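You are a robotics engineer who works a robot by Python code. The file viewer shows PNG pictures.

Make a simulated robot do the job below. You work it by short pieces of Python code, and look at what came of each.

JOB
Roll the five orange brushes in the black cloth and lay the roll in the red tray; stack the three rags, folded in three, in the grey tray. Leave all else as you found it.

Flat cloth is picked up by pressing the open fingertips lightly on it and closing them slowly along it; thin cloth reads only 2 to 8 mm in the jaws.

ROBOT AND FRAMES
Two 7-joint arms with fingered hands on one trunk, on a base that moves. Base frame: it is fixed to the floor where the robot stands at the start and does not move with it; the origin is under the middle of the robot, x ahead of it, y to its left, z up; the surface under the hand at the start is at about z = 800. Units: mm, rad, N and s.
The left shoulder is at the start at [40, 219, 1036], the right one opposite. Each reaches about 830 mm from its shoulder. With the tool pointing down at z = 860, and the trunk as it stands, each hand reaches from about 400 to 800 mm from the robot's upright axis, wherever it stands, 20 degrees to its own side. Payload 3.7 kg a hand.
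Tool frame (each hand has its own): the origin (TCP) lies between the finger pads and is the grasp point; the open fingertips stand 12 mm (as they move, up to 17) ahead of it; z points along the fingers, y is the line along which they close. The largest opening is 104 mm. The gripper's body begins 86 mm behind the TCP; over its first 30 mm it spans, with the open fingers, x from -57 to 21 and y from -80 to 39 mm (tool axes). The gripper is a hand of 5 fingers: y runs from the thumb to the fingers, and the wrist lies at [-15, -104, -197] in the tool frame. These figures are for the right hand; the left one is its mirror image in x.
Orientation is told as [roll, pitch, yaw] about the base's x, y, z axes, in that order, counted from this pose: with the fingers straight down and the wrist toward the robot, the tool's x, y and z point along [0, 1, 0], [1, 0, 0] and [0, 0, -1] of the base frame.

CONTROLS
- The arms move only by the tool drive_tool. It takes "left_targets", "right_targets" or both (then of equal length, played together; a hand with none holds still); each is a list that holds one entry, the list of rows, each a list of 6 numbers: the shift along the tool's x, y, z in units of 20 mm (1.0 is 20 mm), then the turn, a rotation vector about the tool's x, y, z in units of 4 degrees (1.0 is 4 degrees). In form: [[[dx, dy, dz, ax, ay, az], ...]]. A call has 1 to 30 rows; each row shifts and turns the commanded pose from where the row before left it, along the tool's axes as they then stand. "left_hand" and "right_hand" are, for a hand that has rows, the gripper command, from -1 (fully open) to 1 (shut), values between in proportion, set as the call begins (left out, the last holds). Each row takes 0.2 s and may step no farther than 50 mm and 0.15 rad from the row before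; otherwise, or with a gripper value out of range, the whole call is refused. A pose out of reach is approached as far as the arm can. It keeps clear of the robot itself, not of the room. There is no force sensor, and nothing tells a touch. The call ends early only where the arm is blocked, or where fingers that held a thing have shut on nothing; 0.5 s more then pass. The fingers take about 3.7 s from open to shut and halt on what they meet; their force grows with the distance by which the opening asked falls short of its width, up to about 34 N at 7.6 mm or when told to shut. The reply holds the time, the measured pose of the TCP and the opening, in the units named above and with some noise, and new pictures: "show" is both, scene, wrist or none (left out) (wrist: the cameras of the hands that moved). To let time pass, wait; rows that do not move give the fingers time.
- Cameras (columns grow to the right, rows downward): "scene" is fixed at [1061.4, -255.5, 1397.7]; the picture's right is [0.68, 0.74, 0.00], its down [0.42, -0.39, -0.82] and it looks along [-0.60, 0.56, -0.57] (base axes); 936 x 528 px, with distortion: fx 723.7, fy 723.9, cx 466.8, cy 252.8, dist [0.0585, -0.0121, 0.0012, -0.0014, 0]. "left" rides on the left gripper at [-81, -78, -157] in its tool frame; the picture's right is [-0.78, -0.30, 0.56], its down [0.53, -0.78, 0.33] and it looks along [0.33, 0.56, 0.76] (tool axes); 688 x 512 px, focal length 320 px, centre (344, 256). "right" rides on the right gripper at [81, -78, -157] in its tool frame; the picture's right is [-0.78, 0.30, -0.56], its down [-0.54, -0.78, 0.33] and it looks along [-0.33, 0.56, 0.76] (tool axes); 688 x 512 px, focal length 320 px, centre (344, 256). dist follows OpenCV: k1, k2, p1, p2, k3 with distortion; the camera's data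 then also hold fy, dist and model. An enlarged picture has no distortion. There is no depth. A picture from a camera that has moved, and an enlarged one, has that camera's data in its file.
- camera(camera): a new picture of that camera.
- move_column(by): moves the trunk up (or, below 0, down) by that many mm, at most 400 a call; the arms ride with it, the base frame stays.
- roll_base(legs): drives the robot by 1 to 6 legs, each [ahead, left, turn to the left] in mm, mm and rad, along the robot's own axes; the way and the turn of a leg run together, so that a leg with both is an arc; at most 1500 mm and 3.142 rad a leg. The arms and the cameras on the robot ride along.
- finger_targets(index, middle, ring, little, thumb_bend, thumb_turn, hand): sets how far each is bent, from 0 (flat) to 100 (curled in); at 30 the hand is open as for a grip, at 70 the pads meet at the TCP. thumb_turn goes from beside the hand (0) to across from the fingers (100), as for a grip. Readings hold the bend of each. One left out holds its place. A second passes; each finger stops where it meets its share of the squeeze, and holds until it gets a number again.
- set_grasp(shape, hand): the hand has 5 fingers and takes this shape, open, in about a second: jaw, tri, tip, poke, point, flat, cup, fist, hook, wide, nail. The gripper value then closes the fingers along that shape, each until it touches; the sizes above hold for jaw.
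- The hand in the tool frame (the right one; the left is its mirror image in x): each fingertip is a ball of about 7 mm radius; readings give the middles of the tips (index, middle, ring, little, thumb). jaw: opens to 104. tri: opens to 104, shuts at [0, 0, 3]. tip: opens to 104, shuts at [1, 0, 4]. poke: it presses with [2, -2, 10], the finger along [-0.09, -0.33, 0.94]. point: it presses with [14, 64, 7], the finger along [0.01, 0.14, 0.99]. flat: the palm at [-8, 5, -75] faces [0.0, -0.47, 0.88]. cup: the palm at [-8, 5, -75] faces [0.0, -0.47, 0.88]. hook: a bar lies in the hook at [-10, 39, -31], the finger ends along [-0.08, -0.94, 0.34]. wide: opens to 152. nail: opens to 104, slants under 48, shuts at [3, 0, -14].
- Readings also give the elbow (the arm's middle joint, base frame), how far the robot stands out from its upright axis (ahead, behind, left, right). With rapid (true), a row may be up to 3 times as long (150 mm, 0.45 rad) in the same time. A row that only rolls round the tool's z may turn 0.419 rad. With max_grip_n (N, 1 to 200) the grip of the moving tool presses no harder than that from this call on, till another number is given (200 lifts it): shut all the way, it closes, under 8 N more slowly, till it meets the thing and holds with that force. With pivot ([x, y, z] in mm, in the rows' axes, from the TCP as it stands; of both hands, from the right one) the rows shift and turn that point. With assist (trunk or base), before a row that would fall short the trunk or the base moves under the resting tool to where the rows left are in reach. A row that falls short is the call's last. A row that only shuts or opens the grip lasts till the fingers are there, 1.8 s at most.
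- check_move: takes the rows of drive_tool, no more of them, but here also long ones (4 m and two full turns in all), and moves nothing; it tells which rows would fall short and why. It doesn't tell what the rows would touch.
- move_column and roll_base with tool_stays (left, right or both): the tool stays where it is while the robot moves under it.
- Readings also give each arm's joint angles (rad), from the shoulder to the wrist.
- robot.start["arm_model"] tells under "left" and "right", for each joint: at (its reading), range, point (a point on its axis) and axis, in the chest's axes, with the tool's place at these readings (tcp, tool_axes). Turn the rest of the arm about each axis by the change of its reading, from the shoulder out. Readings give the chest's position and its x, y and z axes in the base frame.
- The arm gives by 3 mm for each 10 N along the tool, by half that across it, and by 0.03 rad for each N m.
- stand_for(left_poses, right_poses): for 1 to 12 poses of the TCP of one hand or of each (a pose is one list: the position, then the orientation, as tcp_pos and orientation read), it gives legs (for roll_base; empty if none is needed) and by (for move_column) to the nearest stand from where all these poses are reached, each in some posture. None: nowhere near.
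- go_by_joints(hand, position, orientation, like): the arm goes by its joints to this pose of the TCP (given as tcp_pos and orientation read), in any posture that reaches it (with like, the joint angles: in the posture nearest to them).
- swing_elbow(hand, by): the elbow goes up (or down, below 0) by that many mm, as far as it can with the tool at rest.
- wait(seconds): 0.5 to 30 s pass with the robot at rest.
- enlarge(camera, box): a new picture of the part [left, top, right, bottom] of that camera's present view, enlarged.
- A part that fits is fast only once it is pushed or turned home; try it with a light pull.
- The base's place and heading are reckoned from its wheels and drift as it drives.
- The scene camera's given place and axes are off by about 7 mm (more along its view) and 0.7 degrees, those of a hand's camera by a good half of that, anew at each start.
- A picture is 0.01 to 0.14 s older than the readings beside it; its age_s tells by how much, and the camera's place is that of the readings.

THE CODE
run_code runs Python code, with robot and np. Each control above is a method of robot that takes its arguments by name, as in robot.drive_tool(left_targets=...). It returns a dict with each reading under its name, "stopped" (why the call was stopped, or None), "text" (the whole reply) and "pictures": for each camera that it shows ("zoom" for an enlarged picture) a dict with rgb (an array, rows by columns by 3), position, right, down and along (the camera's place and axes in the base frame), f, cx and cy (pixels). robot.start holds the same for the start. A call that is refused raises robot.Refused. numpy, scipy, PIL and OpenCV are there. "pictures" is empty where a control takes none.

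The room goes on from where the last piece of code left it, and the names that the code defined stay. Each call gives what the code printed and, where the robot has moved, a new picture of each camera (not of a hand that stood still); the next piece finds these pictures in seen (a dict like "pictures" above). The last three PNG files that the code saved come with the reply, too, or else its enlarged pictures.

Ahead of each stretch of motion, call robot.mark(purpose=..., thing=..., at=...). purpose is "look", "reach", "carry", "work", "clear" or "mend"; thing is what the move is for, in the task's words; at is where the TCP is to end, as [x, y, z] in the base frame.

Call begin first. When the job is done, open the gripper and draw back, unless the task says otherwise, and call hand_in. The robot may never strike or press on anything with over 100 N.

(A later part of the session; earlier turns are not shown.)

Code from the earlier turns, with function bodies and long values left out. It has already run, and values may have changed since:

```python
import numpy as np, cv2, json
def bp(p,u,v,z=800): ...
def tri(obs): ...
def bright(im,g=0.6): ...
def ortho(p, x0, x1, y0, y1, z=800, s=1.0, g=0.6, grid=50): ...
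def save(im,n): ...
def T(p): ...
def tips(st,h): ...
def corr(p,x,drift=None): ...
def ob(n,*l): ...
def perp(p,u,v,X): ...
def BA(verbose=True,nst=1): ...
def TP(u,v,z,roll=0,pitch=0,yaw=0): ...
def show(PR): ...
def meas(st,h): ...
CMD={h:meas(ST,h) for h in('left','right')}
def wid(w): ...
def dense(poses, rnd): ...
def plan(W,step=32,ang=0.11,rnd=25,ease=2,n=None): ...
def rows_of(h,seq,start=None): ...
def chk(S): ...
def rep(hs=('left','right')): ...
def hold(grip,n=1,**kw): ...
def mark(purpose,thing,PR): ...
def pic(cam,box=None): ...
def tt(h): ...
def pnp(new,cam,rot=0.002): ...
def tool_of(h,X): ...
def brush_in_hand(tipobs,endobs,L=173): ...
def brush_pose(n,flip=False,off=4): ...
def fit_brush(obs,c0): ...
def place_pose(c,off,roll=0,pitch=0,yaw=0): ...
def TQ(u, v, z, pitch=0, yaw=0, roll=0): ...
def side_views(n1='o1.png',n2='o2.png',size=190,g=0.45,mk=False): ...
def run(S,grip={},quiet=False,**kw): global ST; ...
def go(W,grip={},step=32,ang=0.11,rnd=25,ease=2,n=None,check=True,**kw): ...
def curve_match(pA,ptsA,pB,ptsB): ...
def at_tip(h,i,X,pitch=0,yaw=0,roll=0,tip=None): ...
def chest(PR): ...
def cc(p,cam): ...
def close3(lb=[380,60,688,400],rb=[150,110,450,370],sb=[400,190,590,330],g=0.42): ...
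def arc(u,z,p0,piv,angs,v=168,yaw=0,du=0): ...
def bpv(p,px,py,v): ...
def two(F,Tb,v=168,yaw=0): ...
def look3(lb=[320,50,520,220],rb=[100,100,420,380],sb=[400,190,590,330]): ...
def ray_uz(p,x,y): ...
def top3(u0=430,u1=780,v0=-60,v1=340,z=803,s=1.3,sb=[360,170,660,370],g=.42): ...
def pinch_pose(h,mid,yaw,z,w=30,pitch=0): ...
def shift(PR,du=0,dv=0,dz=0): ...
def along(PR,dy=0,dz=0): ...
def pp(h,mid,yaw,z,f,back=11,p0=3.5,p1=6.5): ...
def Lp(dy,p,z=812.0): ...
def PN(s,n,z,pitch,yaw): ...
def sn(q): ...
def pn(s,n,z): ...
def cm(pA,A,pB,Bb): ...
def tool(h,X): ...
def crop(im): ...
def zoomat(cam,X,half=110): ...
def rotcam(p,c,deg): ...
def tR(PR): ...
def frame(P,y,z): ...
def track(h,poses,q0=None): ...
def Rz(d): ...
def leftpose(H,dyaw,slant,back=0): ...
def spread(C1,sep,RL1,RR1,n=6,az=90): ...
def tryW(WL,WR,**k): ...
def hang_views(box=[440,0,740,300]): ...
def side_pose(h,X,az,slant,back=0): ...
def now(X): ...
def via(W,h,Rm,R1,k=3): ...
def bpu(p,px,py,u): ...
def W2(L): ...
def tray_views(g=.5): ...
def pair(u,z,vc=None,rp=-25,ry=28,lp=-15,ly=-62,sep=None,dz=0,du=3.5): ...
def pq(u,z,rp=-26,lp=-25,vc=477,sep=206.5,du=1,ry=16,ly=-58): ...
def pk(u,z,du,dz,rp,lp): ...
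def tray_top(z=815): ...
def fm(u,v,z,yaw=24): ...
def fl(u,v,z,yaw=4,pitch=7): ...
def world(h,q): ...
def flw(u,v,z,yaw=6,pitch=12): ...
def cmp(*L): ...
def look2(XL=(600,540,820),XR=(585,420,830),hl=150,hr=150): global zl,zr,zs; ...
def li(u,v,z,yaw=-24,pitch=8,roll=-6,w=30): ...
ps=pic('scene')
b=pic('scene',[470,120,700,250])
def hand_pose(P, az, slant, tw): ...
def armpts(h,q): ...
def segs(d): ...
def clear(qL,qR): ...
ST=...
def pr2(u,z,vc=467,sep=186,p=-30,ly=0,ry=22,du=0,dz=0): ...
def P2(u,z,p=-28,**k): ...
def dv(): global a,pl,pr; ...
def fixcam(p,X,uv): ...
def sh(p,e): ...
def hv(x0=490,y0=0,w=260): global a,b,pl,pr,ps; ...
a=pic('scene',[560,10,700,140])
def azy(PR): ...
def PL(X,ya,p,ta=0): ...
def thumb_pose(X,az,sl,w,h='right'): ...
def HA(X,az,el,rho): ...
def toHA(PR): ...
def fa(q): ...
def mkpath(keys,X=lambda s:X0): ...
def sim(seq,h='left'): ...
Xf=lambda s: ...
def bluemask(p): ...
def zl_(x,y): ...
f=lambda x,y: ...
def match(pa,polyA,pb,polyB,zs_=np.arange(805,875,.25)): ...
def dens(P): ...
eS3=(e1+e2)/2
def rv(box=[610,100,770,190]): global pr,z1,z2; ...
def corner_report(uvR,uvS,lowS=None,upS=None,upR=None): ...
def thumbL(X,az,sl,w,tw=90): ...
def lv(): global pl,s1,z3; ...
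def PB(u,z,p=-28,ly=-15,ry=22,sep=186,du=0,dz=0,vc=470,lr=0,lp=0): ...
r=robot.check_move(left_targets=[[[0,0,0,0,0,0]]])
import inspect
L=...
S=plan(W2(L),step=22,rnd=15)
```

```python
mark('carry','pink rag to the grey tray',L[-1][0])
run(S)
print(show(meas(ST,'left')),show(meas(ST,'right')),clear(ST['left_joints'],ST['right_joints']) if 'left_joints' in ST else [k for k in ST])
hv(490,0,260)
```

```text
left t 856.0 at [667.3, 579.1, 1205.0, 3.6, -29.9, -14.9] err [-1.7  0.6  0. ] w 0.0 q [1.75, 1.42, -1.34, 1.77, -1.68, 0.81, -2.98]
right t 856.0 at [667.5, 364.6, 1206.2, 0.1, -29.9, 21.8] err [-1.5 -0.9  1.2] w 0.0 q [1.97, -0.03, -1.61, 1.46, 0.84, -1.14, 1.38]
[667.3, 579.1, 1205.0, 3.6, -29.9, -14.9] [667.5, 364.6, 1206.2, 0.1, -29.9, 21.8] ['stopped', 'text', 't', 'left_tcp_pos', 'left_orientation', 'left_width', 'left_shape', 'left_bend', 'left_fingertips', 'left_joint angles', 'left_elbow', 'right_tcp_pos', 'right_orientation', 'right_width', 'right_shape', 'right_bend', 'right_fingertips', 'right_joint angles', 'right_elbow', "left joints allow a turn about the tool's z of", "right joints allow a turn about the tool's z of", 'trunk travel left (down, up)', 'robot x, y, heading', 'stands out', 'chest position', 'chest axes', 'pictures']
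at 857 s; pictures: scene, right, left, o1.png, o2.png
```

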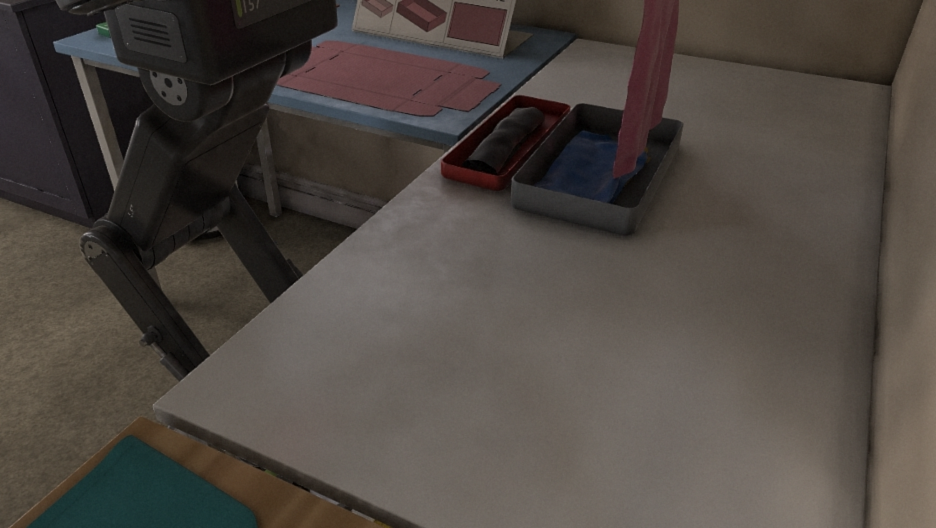

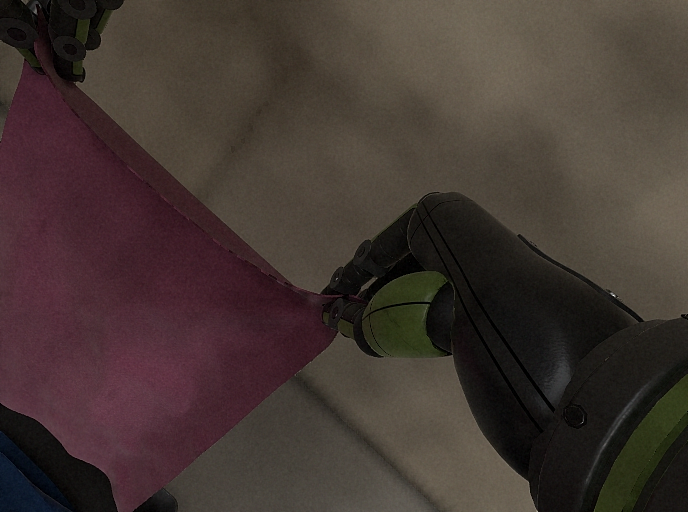

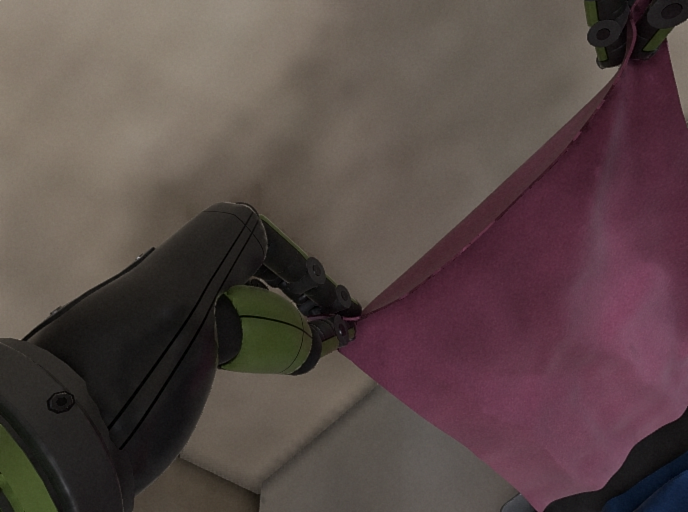

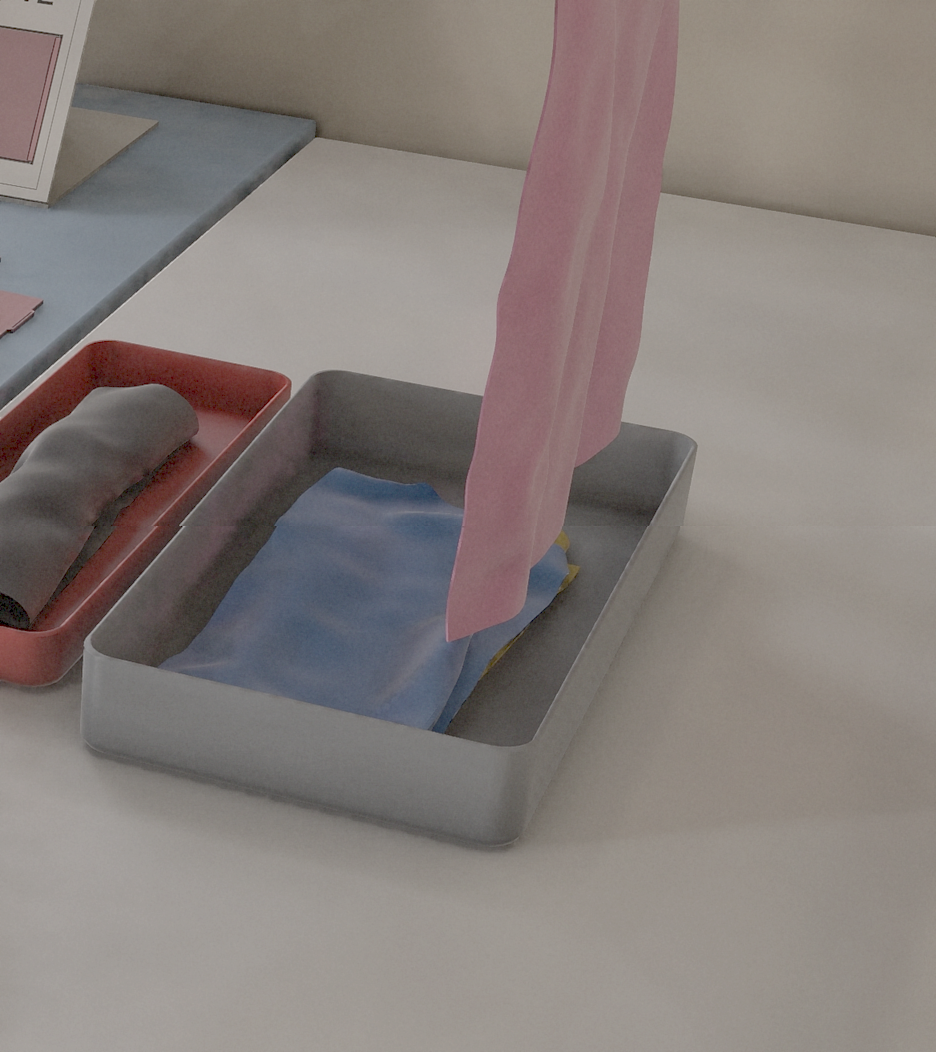

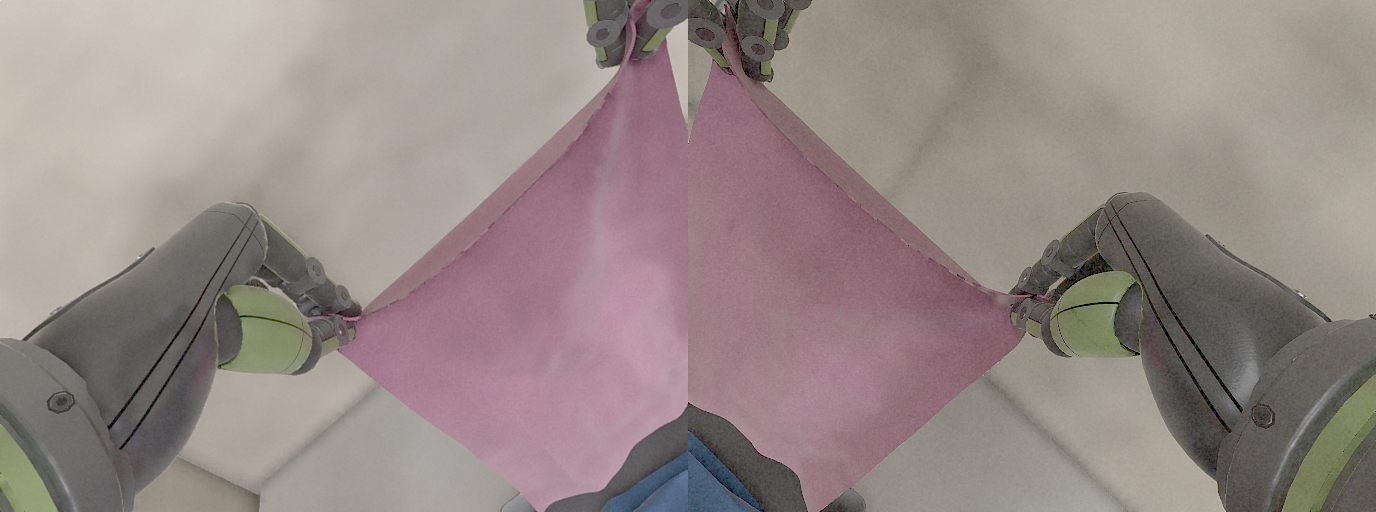

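```python
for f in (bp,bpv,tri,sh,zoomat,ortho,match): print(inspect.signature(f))
A=sh(a,eS3);Bq=sh(b,eS3)
for v in (335,345,355,365): print(v,bpv(Bq,447,640-528,v).round(0))
for v in (575,590,605): print(v,bpv(A,618,438,v).round(0))
zl=pic('left',[490,370,688,512]);zr=pic('right',[0,370,198,512])
save(np.hstack([bright(zl['rgb'],.5),bright(zr['rgb'],.45)]),'o1.png')
print(zl['rgb'].shape)
```

```text
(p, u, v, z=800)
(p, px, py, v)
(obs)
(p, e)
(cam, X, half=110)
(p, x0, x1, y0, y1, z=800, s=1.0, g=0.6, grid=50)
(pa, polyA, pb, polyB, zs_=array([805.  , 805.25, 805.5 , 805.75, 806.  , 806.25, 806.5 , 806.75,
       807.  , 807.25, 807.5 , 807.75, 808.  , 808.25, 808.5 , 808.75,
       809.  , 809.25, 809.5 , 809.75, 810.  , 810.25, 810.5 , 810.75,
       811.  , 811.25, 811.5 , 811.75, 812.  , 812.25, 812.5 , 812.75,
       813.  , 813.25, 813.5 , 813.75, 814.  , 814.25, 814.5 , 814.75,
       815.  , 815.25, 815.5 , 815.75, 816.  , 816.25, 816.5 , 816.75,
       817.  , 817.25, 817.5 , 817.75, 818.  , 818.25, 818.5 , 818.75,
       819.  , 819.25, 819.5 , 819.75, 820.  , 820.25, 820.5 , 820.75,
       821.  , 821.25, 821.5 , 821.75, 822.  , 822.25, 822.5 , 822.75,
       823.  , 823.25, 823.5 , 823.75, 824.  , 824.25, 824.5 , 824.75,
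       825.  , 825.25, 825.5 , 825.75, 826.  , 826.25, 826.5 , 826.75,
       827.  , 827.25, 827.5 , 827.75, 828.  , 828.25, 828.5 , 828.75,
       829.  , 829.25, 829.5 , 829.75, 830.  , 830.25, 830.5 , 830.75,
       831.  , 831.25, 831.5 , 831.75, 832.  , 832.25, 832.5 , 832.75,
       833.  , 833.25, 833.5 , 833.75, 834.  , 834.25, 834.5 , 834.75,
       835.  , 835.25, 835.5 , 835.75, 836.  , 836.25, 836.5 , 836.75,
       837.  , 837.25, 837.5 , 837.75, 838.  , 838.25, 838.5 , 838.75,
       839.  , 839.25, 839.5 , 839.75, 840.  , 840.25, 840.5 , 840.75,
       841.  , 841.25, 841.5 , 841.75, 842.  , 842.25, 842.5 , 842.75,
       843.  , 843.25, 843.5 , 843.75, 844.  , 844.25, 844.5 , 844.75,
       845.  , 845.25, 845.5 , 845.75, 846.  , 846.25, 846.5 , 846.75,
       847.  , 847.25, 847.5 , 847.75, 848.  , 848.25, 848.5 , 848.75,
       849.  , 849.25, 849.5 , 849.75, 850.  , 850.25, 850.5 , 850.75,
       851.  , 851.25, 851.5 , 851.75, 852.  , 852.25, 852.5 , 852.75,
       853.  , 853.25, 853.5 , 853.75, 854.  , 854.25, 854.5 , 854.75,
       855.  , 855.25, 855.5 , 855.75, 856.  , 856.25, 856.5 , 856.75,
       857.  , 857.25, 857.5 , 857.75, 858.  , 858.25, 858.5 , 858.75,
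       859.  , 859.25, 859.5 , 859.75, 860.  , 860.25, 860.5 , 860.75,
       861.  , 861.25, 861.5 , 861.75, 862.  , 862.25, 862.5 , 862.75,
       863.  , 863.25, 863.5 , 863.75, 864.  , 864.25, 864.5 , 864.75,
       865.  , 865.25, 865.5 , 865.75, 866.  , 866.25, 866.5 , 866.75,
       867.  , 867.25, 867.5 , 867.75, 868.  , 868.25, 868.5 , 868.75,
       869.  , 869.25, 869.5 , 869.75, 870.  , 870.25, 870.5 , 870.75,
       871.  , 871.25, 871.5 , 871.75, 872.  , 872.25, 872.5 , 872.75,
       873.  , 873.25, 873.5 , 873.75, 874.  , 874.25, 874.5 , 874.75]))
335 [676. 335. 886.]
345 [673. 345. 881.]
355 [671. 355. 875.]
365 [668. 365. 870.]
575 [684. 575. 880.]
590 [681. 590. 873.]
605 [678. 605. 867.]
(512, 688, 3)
at 857 s; pictures: o1.png
```

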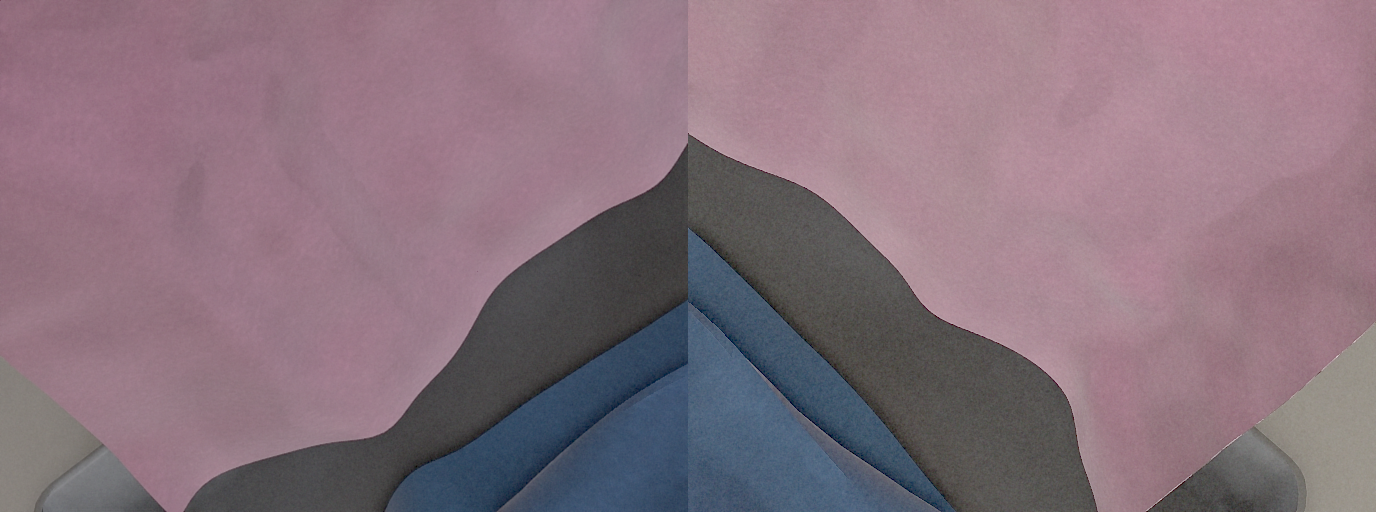

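```python
eL=[(181,512),(215,473),(290,450),(385,432),(460,340),(500,285),(570,235),(655,185),(687,143)]
eR=[(1,135),(115,187),(205,270),(240,312),(330,355),(378,405),(410,510)]
for z in (865,875):
    print(z);print(np.array([bp(zl,x,y,z) for x,y in eL]).round(0)[:,:2].tolist());print(np.array([bp(zr,x,y,z) for x,y in eR]).round(0)[:,:2].tolist())
# blue far edge & fold
print([bp(zl,x,y,812).round(0).tolist() for x,y in [(388,505),(420,468),(560,385),(686,303)]])
print([bp(zl,x,y,826).round(0).tolist() for x,y in [(500,510),(580,432),(686,365)]])
print([bp(zr,x,y,812).round(0).tolist() for x,y in [(2,230),(150,372),(260,508)]])
print([bp(zr,x,y,826).round(0).tolist() for x,y in [(2,303),(115,412),(250,510)]])
o=ortho(sh(a,eS3),480,760,280,680,z=822,s=2.2,g=.5,grid=50);o2=ortho(sh(b,eS3),480,760,280,680,z=822,s=2.2,g=.5,grid=50)
save(np.maximum(np.asarray(o),np.asarray(o2)),'o1.png')
```

```text
865
[[685.0, 605.0], [688.0, 590.0], [683.0, 568.0], [674.0, 543.0], [682.0, 510.0], [686.0, 491.0], [687.0, 468.0], [685.0, 442.0], [689.0, 428.0]]
[[665.0, 536.0], [674.0, 505.0], [674.0, 469.0], [673.0, 453.0], [680.0, 426.0], [680.0, 405.0], [668.0, 377.0]]
875
[[681.0, 603.0], [684.0, 588.0], [679.0, 567.0], [670.0, 543.0], [677.0, 511.0], [682.0, 492.0], [683.0, 469.0], [681.0, 444.0], [685.0, 430.0]]
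[[661.0, 533.0], [670.0, 502.0], [670.0, 467.0], [669.0, 451.0], [676.0, 425.0], [676.0, 405.0], [664.0, 377.0]]
[[681.0, 560.0, 812.0], [684.0, 545.0, 812.0], [682.0, 497.0, 812.0], [682.0, 455.0, 812.0]]
[[663.0, 535.0, 826.0], [667.0, 504.0, 826.0], [666.0, 470.0, 826.0]]
[[669.0, 528.0, 812.0], [670.0, 464.0, 812.0], [665.0, 410.0, 812.0]]
[[654.0, 505.0, 826.0], [654.0, 459.0, 826.0], [659.0, 411.0, 826.0]]
at 857 s; pictures: o1.png
```

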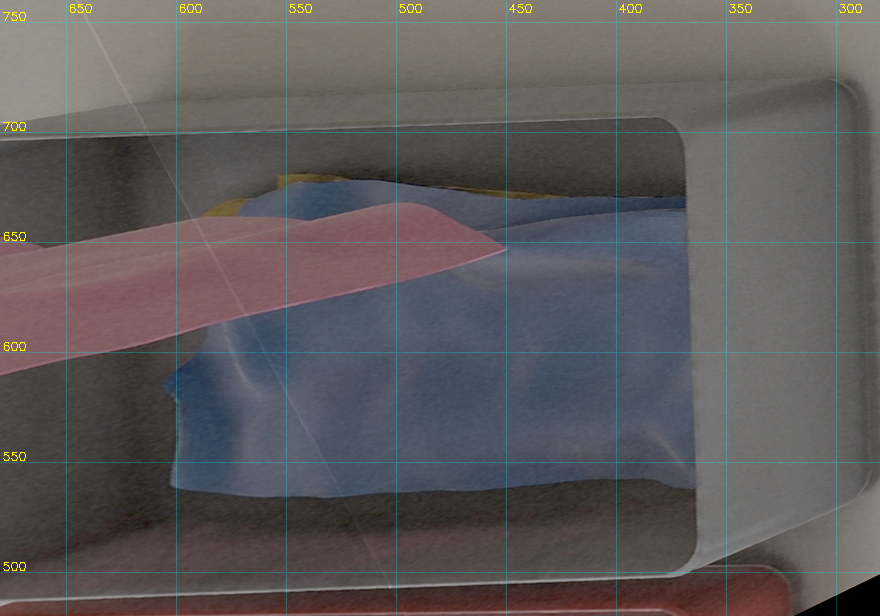

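```python
K=dict(ly=-15,lr=4,vc=465,sep=212)
L1=[PB(660,1184,-29,**K),PB(648,1162,-28,**K),PB(615,1135,-28,**K)]
L2=[PB(586,1101,-28,**K),PB(557,1072,-28,**K),PB(557,1044,-28,**K),PB(582,1029,-25,**K),PB(603,1011,-23,**K)]
L3=[PB(619,997,-22,**K),PB(651,967,-22,**K),PB(651,946,-22,**K),PB(639,927,-22,**K),PB(613,900,-22,**K)]
K2=dict(K,ly=-12)
L4=[PB(591,876,-19,ry=24,du=-4,**K2),PB(577,860,-16,ry=26,du=-6,**K2),PB(570,849,-13,ry=27,du=-6,**K2)]
print(chk(plan(W2(L1+L2+L3+L4),step=18,rnd=10))['text'][:400])
mark('work','pink rag: fold in three on the stack',L1[-1][0])
go(W2(L1),step=16,rnd=10)
dv()
```

```text
every row is in reach
left fingertips at the last pose, as now bent (base frame): [[340.0, 724.0, 846.0], [339.0, 742.0, 847.0], [331.0, 758.0, 850.0], [328.0, 772.0, 865.0], [331.0, 731.0, 846.0]]
right fingertips at the last pose, as now bent (base frame): [[416.0, 543.0, 847.0], [422.0, 522.0, 846.0], [435.0, 513.0, 850.0], [444.0, 502.0, 862.0], [413.0, 532.0, 848.0]]
left t 858.6 at [613.2, 571.3, 1135.1, 3.8, -27.9, -14.8] err [-1.8  0.3  0.1] w 0.0 q [1.64, 1.62, -1.4, 2.02, -1.78, 0.68, -2.87]
right t 858.6 at [613.3, 357.4, 1135.8, -0.2, -27.9, 21.8] err [-1.7 -1.6  0.8] w 0.0 q [1.9, -0.01, -1.67, 1.71, 0.73, -1.27, 1.59]
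at 859 s; pictures: scene, right, left, o1.png, o2.png
```

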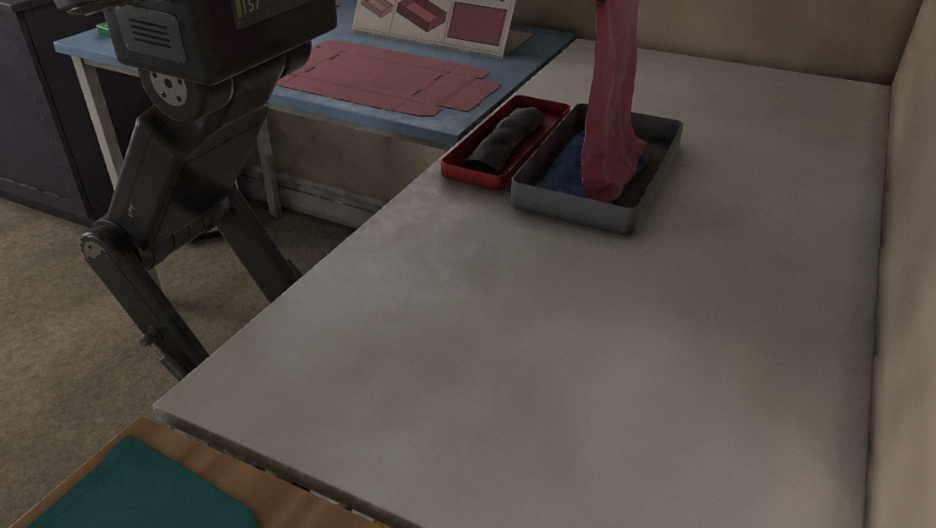

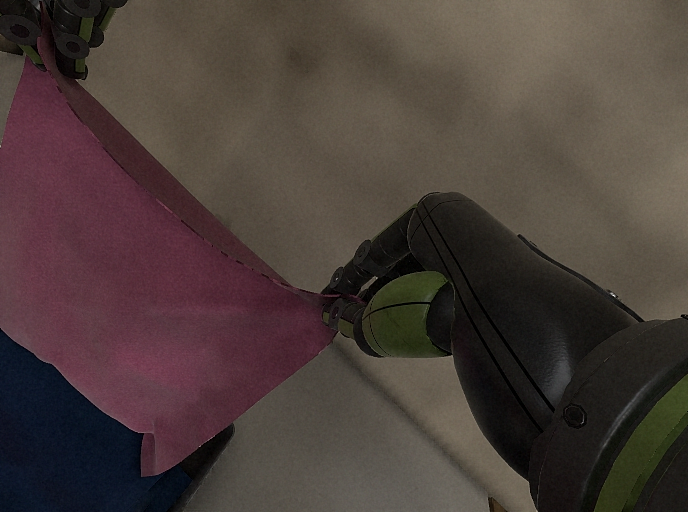

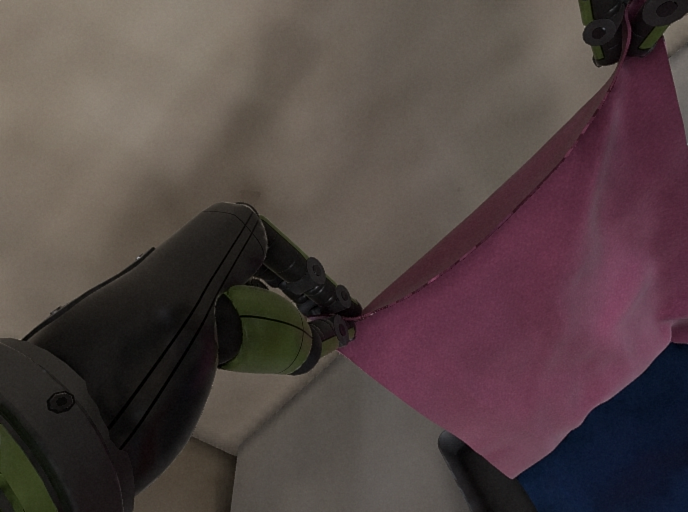

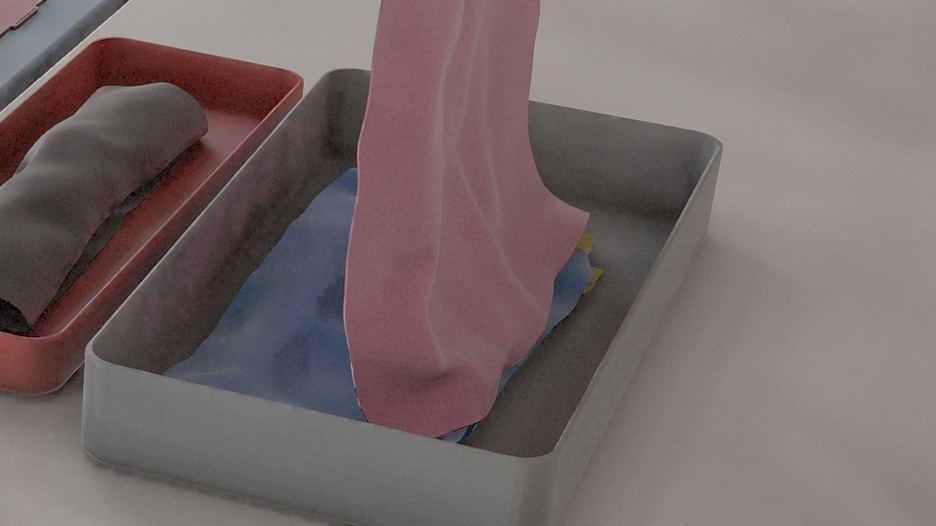

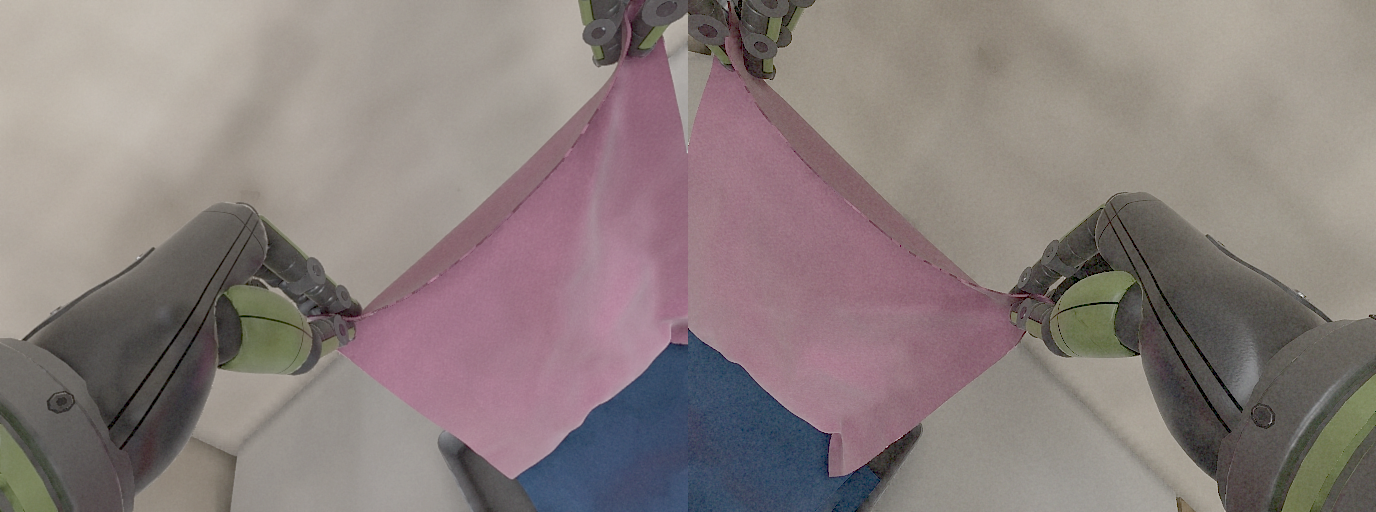

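```python
z1=pic('right',[90,380,250,500]);z2=pic('scene',[570,165,640,205]);z3=pic('left',[600,290,688,356])
save(np.hstack([bright(z1['rgb'],.42),bright(z3['rgb'],.5)]),'o1.png');save(bright(z2['rgb'],.5),'o2.png')
```

```text
at 859 s; pictures: o1.png, o2.png
```

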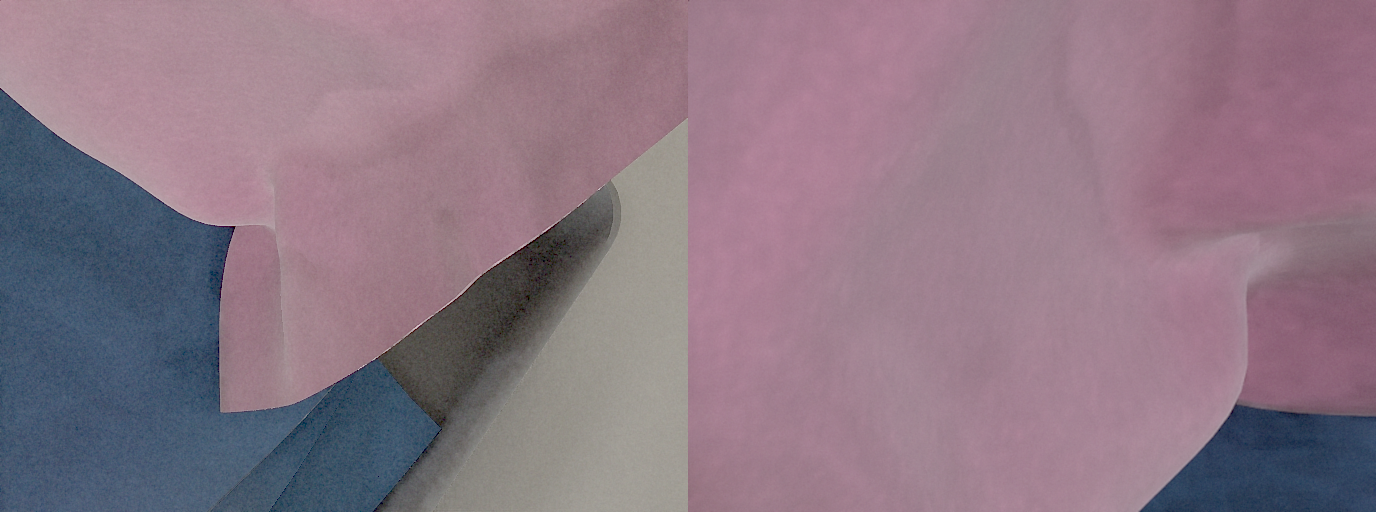

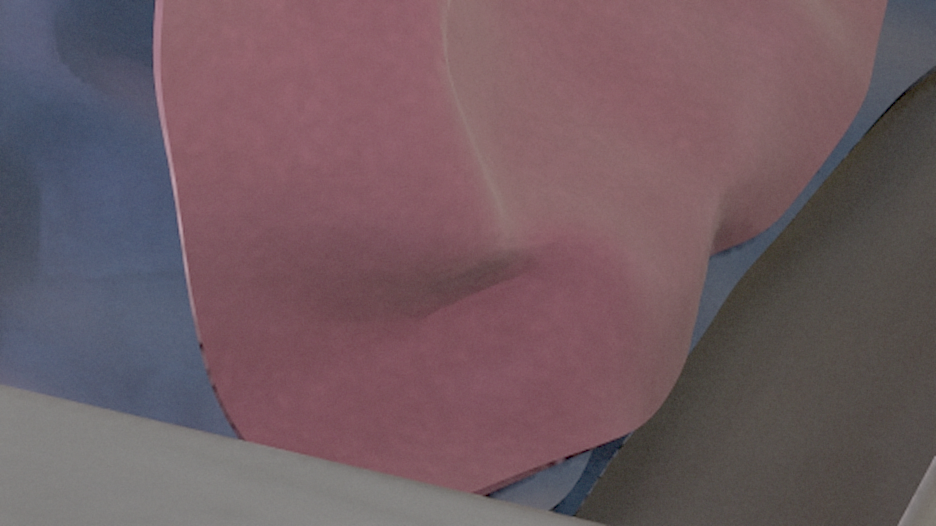

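```python
K=dict(ly=-15,lr=4,vc=465,sep=214)
M1=[PB(645,1164,-28,**K),PB(678,1180,-29,**K),PB(687,1166,-29,**K),PB(686,1147,-29,**K)]
mark('mend','pink rag: free its tucked corner',M1[-1][0])
go(W2(M1),step=16,rnd=10)
robot.wait(seconds=0.5)
dv()
```

```text
left t 861.4 at [684.2, 571.9, 1146.6, 3.8, -28.8, -15.0] err [-1.8 -0.1 -0.4] w 0.0 q [1.62, 1.41, -1.38, 1.78, -1.78, 0.67, -2.93]
right t 861.4 at [684.0, 356.9, 1146.9, 0.0, -28.7, 21.7] err [-2.  -1.1 -0.1] w 0.0 q [1.87, -0.02, -1.68, 1.47, 0.75, -1.09, 1.44]
at 863 s; pictures: scene, right, left, o1.png, o2.png
```

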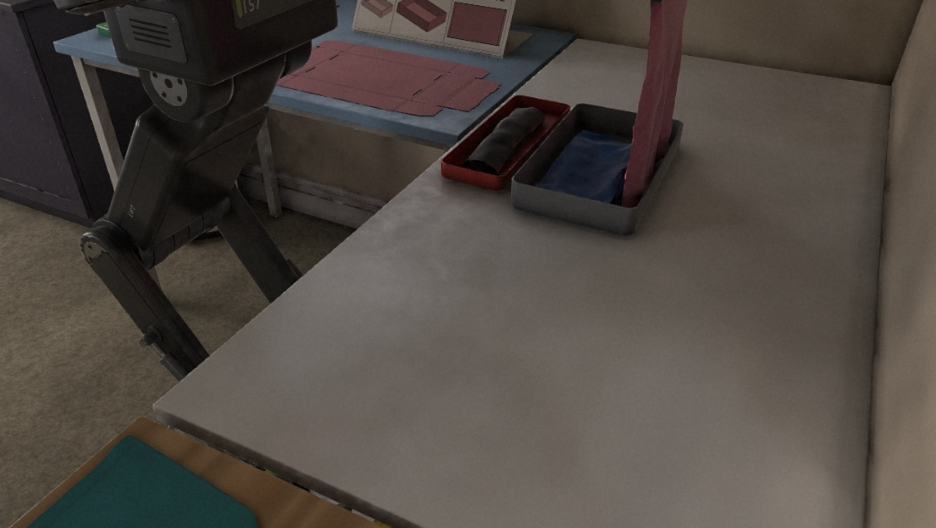

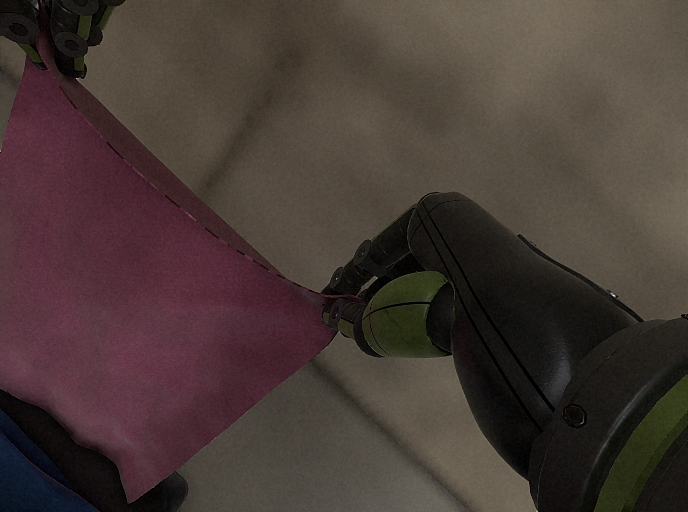

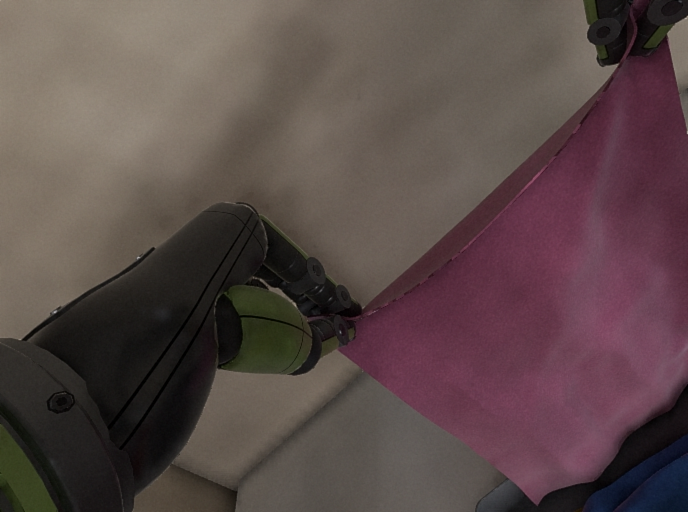

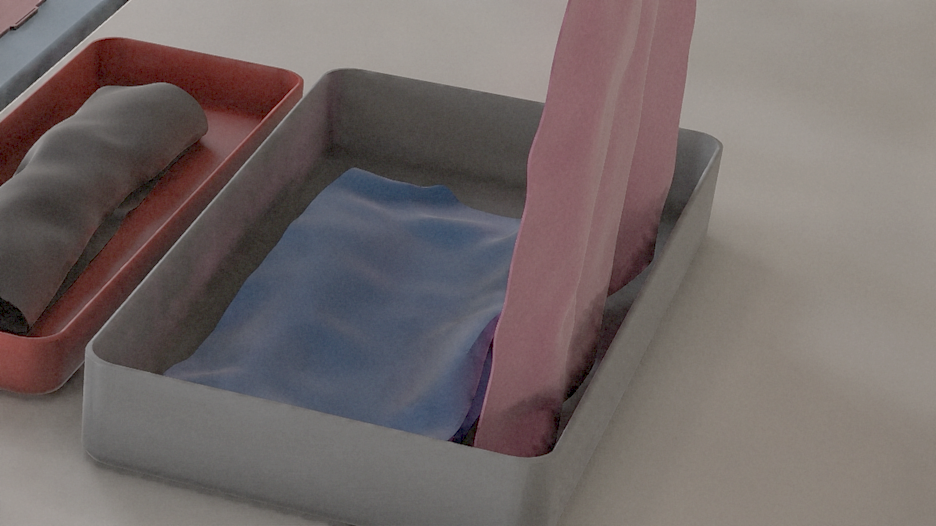

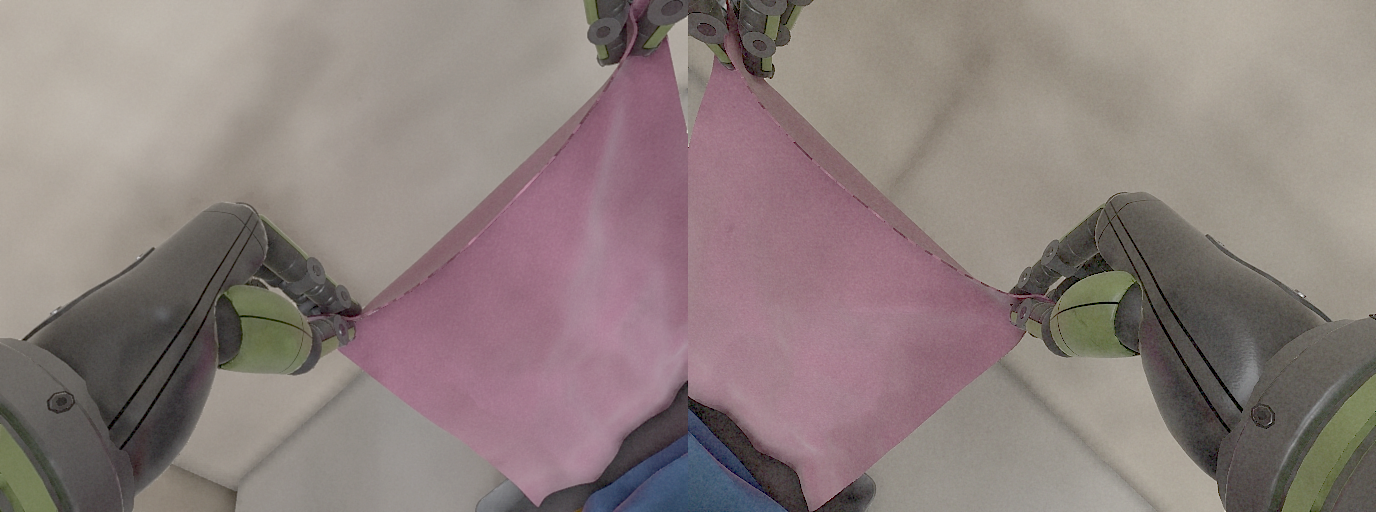

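```python
M2=[PB(660,1145,-28,**K),PB(630,1144,-28,**K),PB(610,1135,-28,**K)]
mark('work','pink rag: fold in three on the stack',M2[-1][0])
go(W2(M2),step=13,rnd=10)
dv()
z1=pic('right',[90,380,250,500]);save(bright(z1['rgb'],.42),'o3.png')
```

```text
left t 865.5 at [608.3, 571.9, 1135.1, 4.0, -27.9, -15.0] err [-1.7 -0.1  0.1] w 0.0 q [1.6, 1.64, -1.36, 2.04, -1.78, 0.68, -2.88]
right t 865.5 at [608.7, 357.0, 1135.9, -0.1, -28.0, 21.7] err [-1.3 -1.   0.9] w 0.0 q [1.9, -0.01, -1.66, 1.73, 0.72, -1.29, 1.6]
at 865 s; pictures: scene, right, left, o1.png, o2.png, o3.png
```

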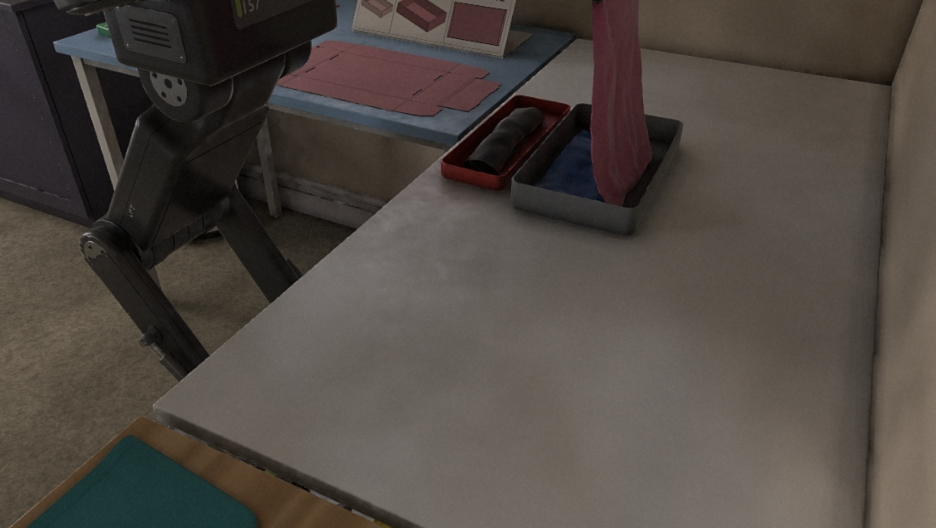

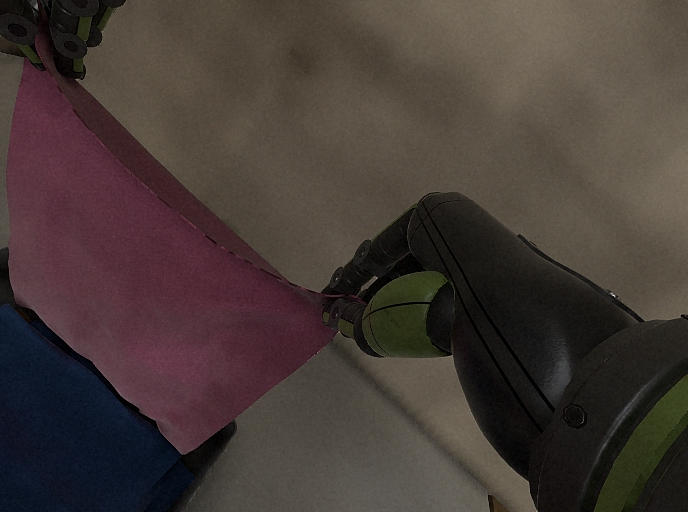

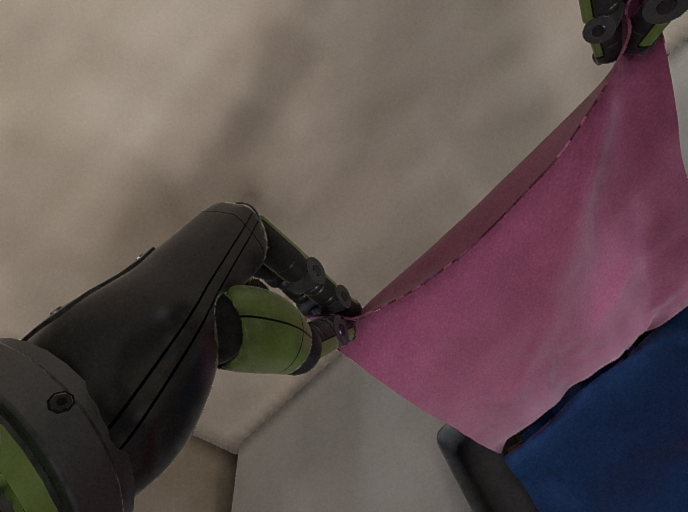

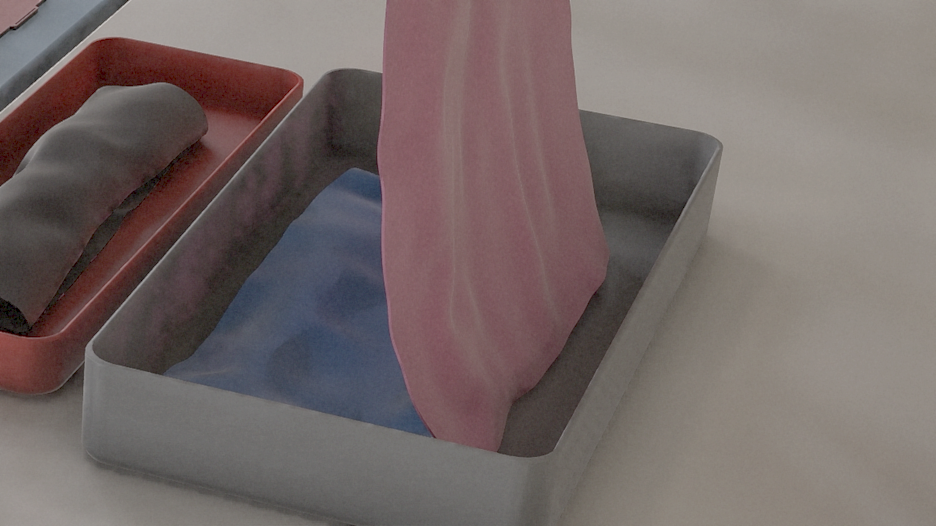

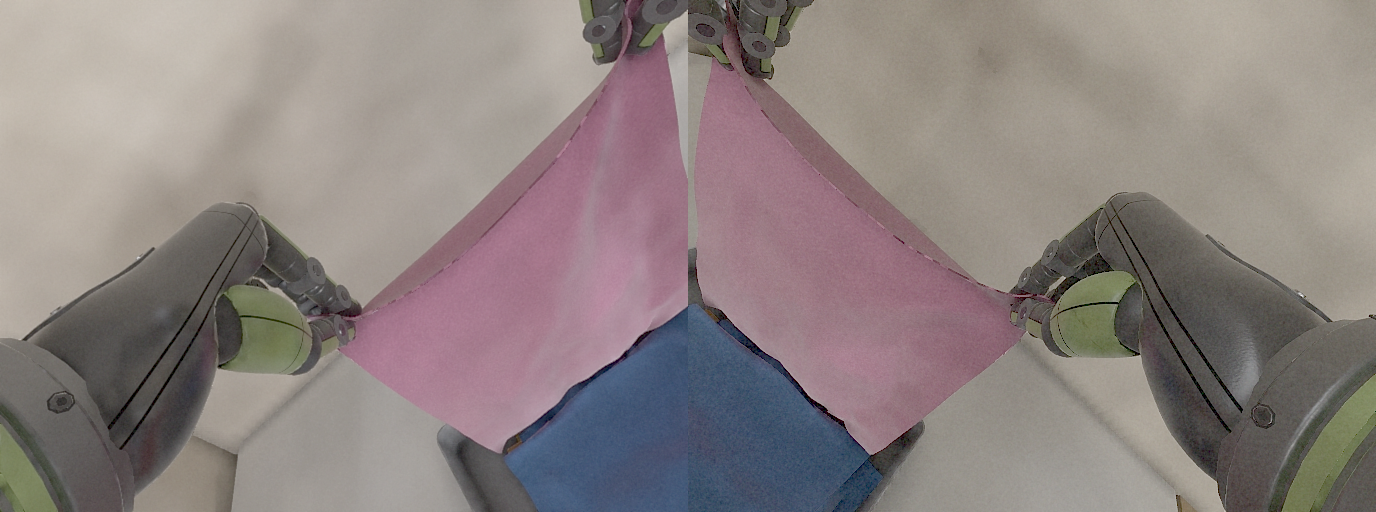

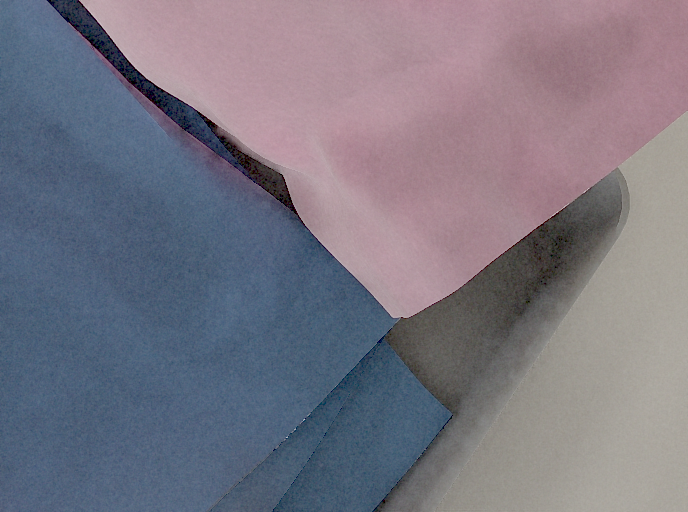

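```python
zl=pic('left',[480,340,660,474]);zr=pic('right',[0,280,240,459]);zs=pic('scene',[590,135,690,210])
save(np.hstack([bright(zl['rgb'],.45),bright(zr['rgb'],.42)]),'o1.png');save(bright(zs['rgb'],.5),'o2.png')
A=sh(a,eS3)
for z in (806,815,825):
    print(z,[bp(A,x,y,z).round(0).tolist()[:2] for x,y in [(607,280),(585,312),(560,355),(530,388),(512,400),(498,450)]])
```

```text
806 [[679.0, 576.0], [679.0, 539.0], [680.0, 493.0], [677.0, 457.0], [673.0, 442.0], [681.0, 398.0]]
815 [[683.0, 558.0], [682.0, 521.0], [684.0, 476.0], [681.0, 441.0], [677.0, 427.0], [684.0, 383.0]]
825 [[687.0, 538.0], [686.0, 502.0], [688.0, 457.0], [685.0, 423.0], [681.0, 409.0], [688.0, 366.0]]
at 865 s; pictures: o1.png, o2.png
```

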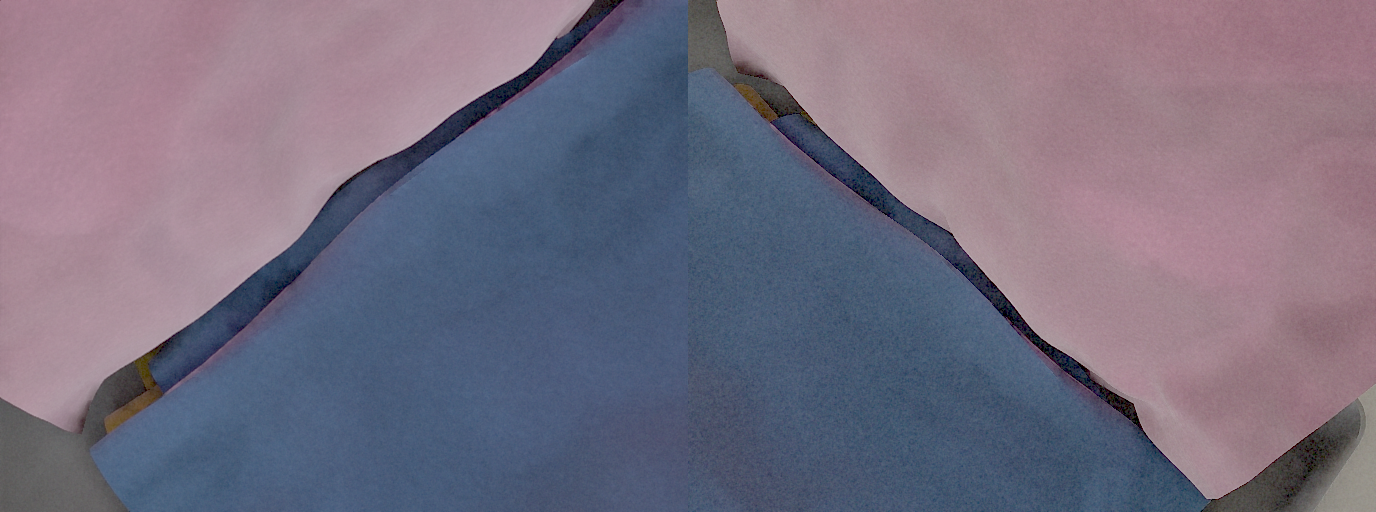

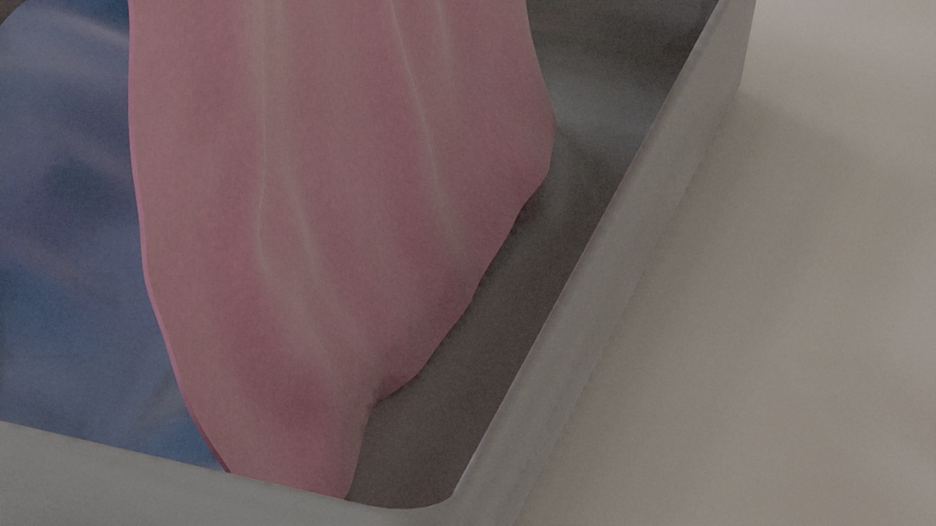

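```python
M3=[PB(594,1143,-28,**K)]
go(W2(M3),step=9,rnd=10)
dv()
zl=pic('left',[470,280,688,460]);zr=pic('right',[0,260,240,459]);zs=pic('scene',[590,135,690,210])
save(np.hstack([bright(zl['rgb'],.45),bright(zr['rgb'],.42)]),'o2.png');save(bright(zs['rgb'],.5),'o3.png')
```

```text
left t 866.7 at [592.5, 572.1, 1142.9, 4.0, -27.9, -15.0] err [-1.5  0.1 -0.1] w 0.0 q [1.61, 1.68, -1.34, 2.08, -1.74, 0.7, -2.89]
right t 866.7 at [592.4, 356.6, 1143.3, -0.1, -28.0, 21.8] err [-1.6 -1.4  0.3] w 0.0 q [1.93, -0.01, -1.65, 1.77, 0.75, -1.32, 1.62]
at 867 s; pictures: scene, right, left, o1.png, o2.png, o3.png
```

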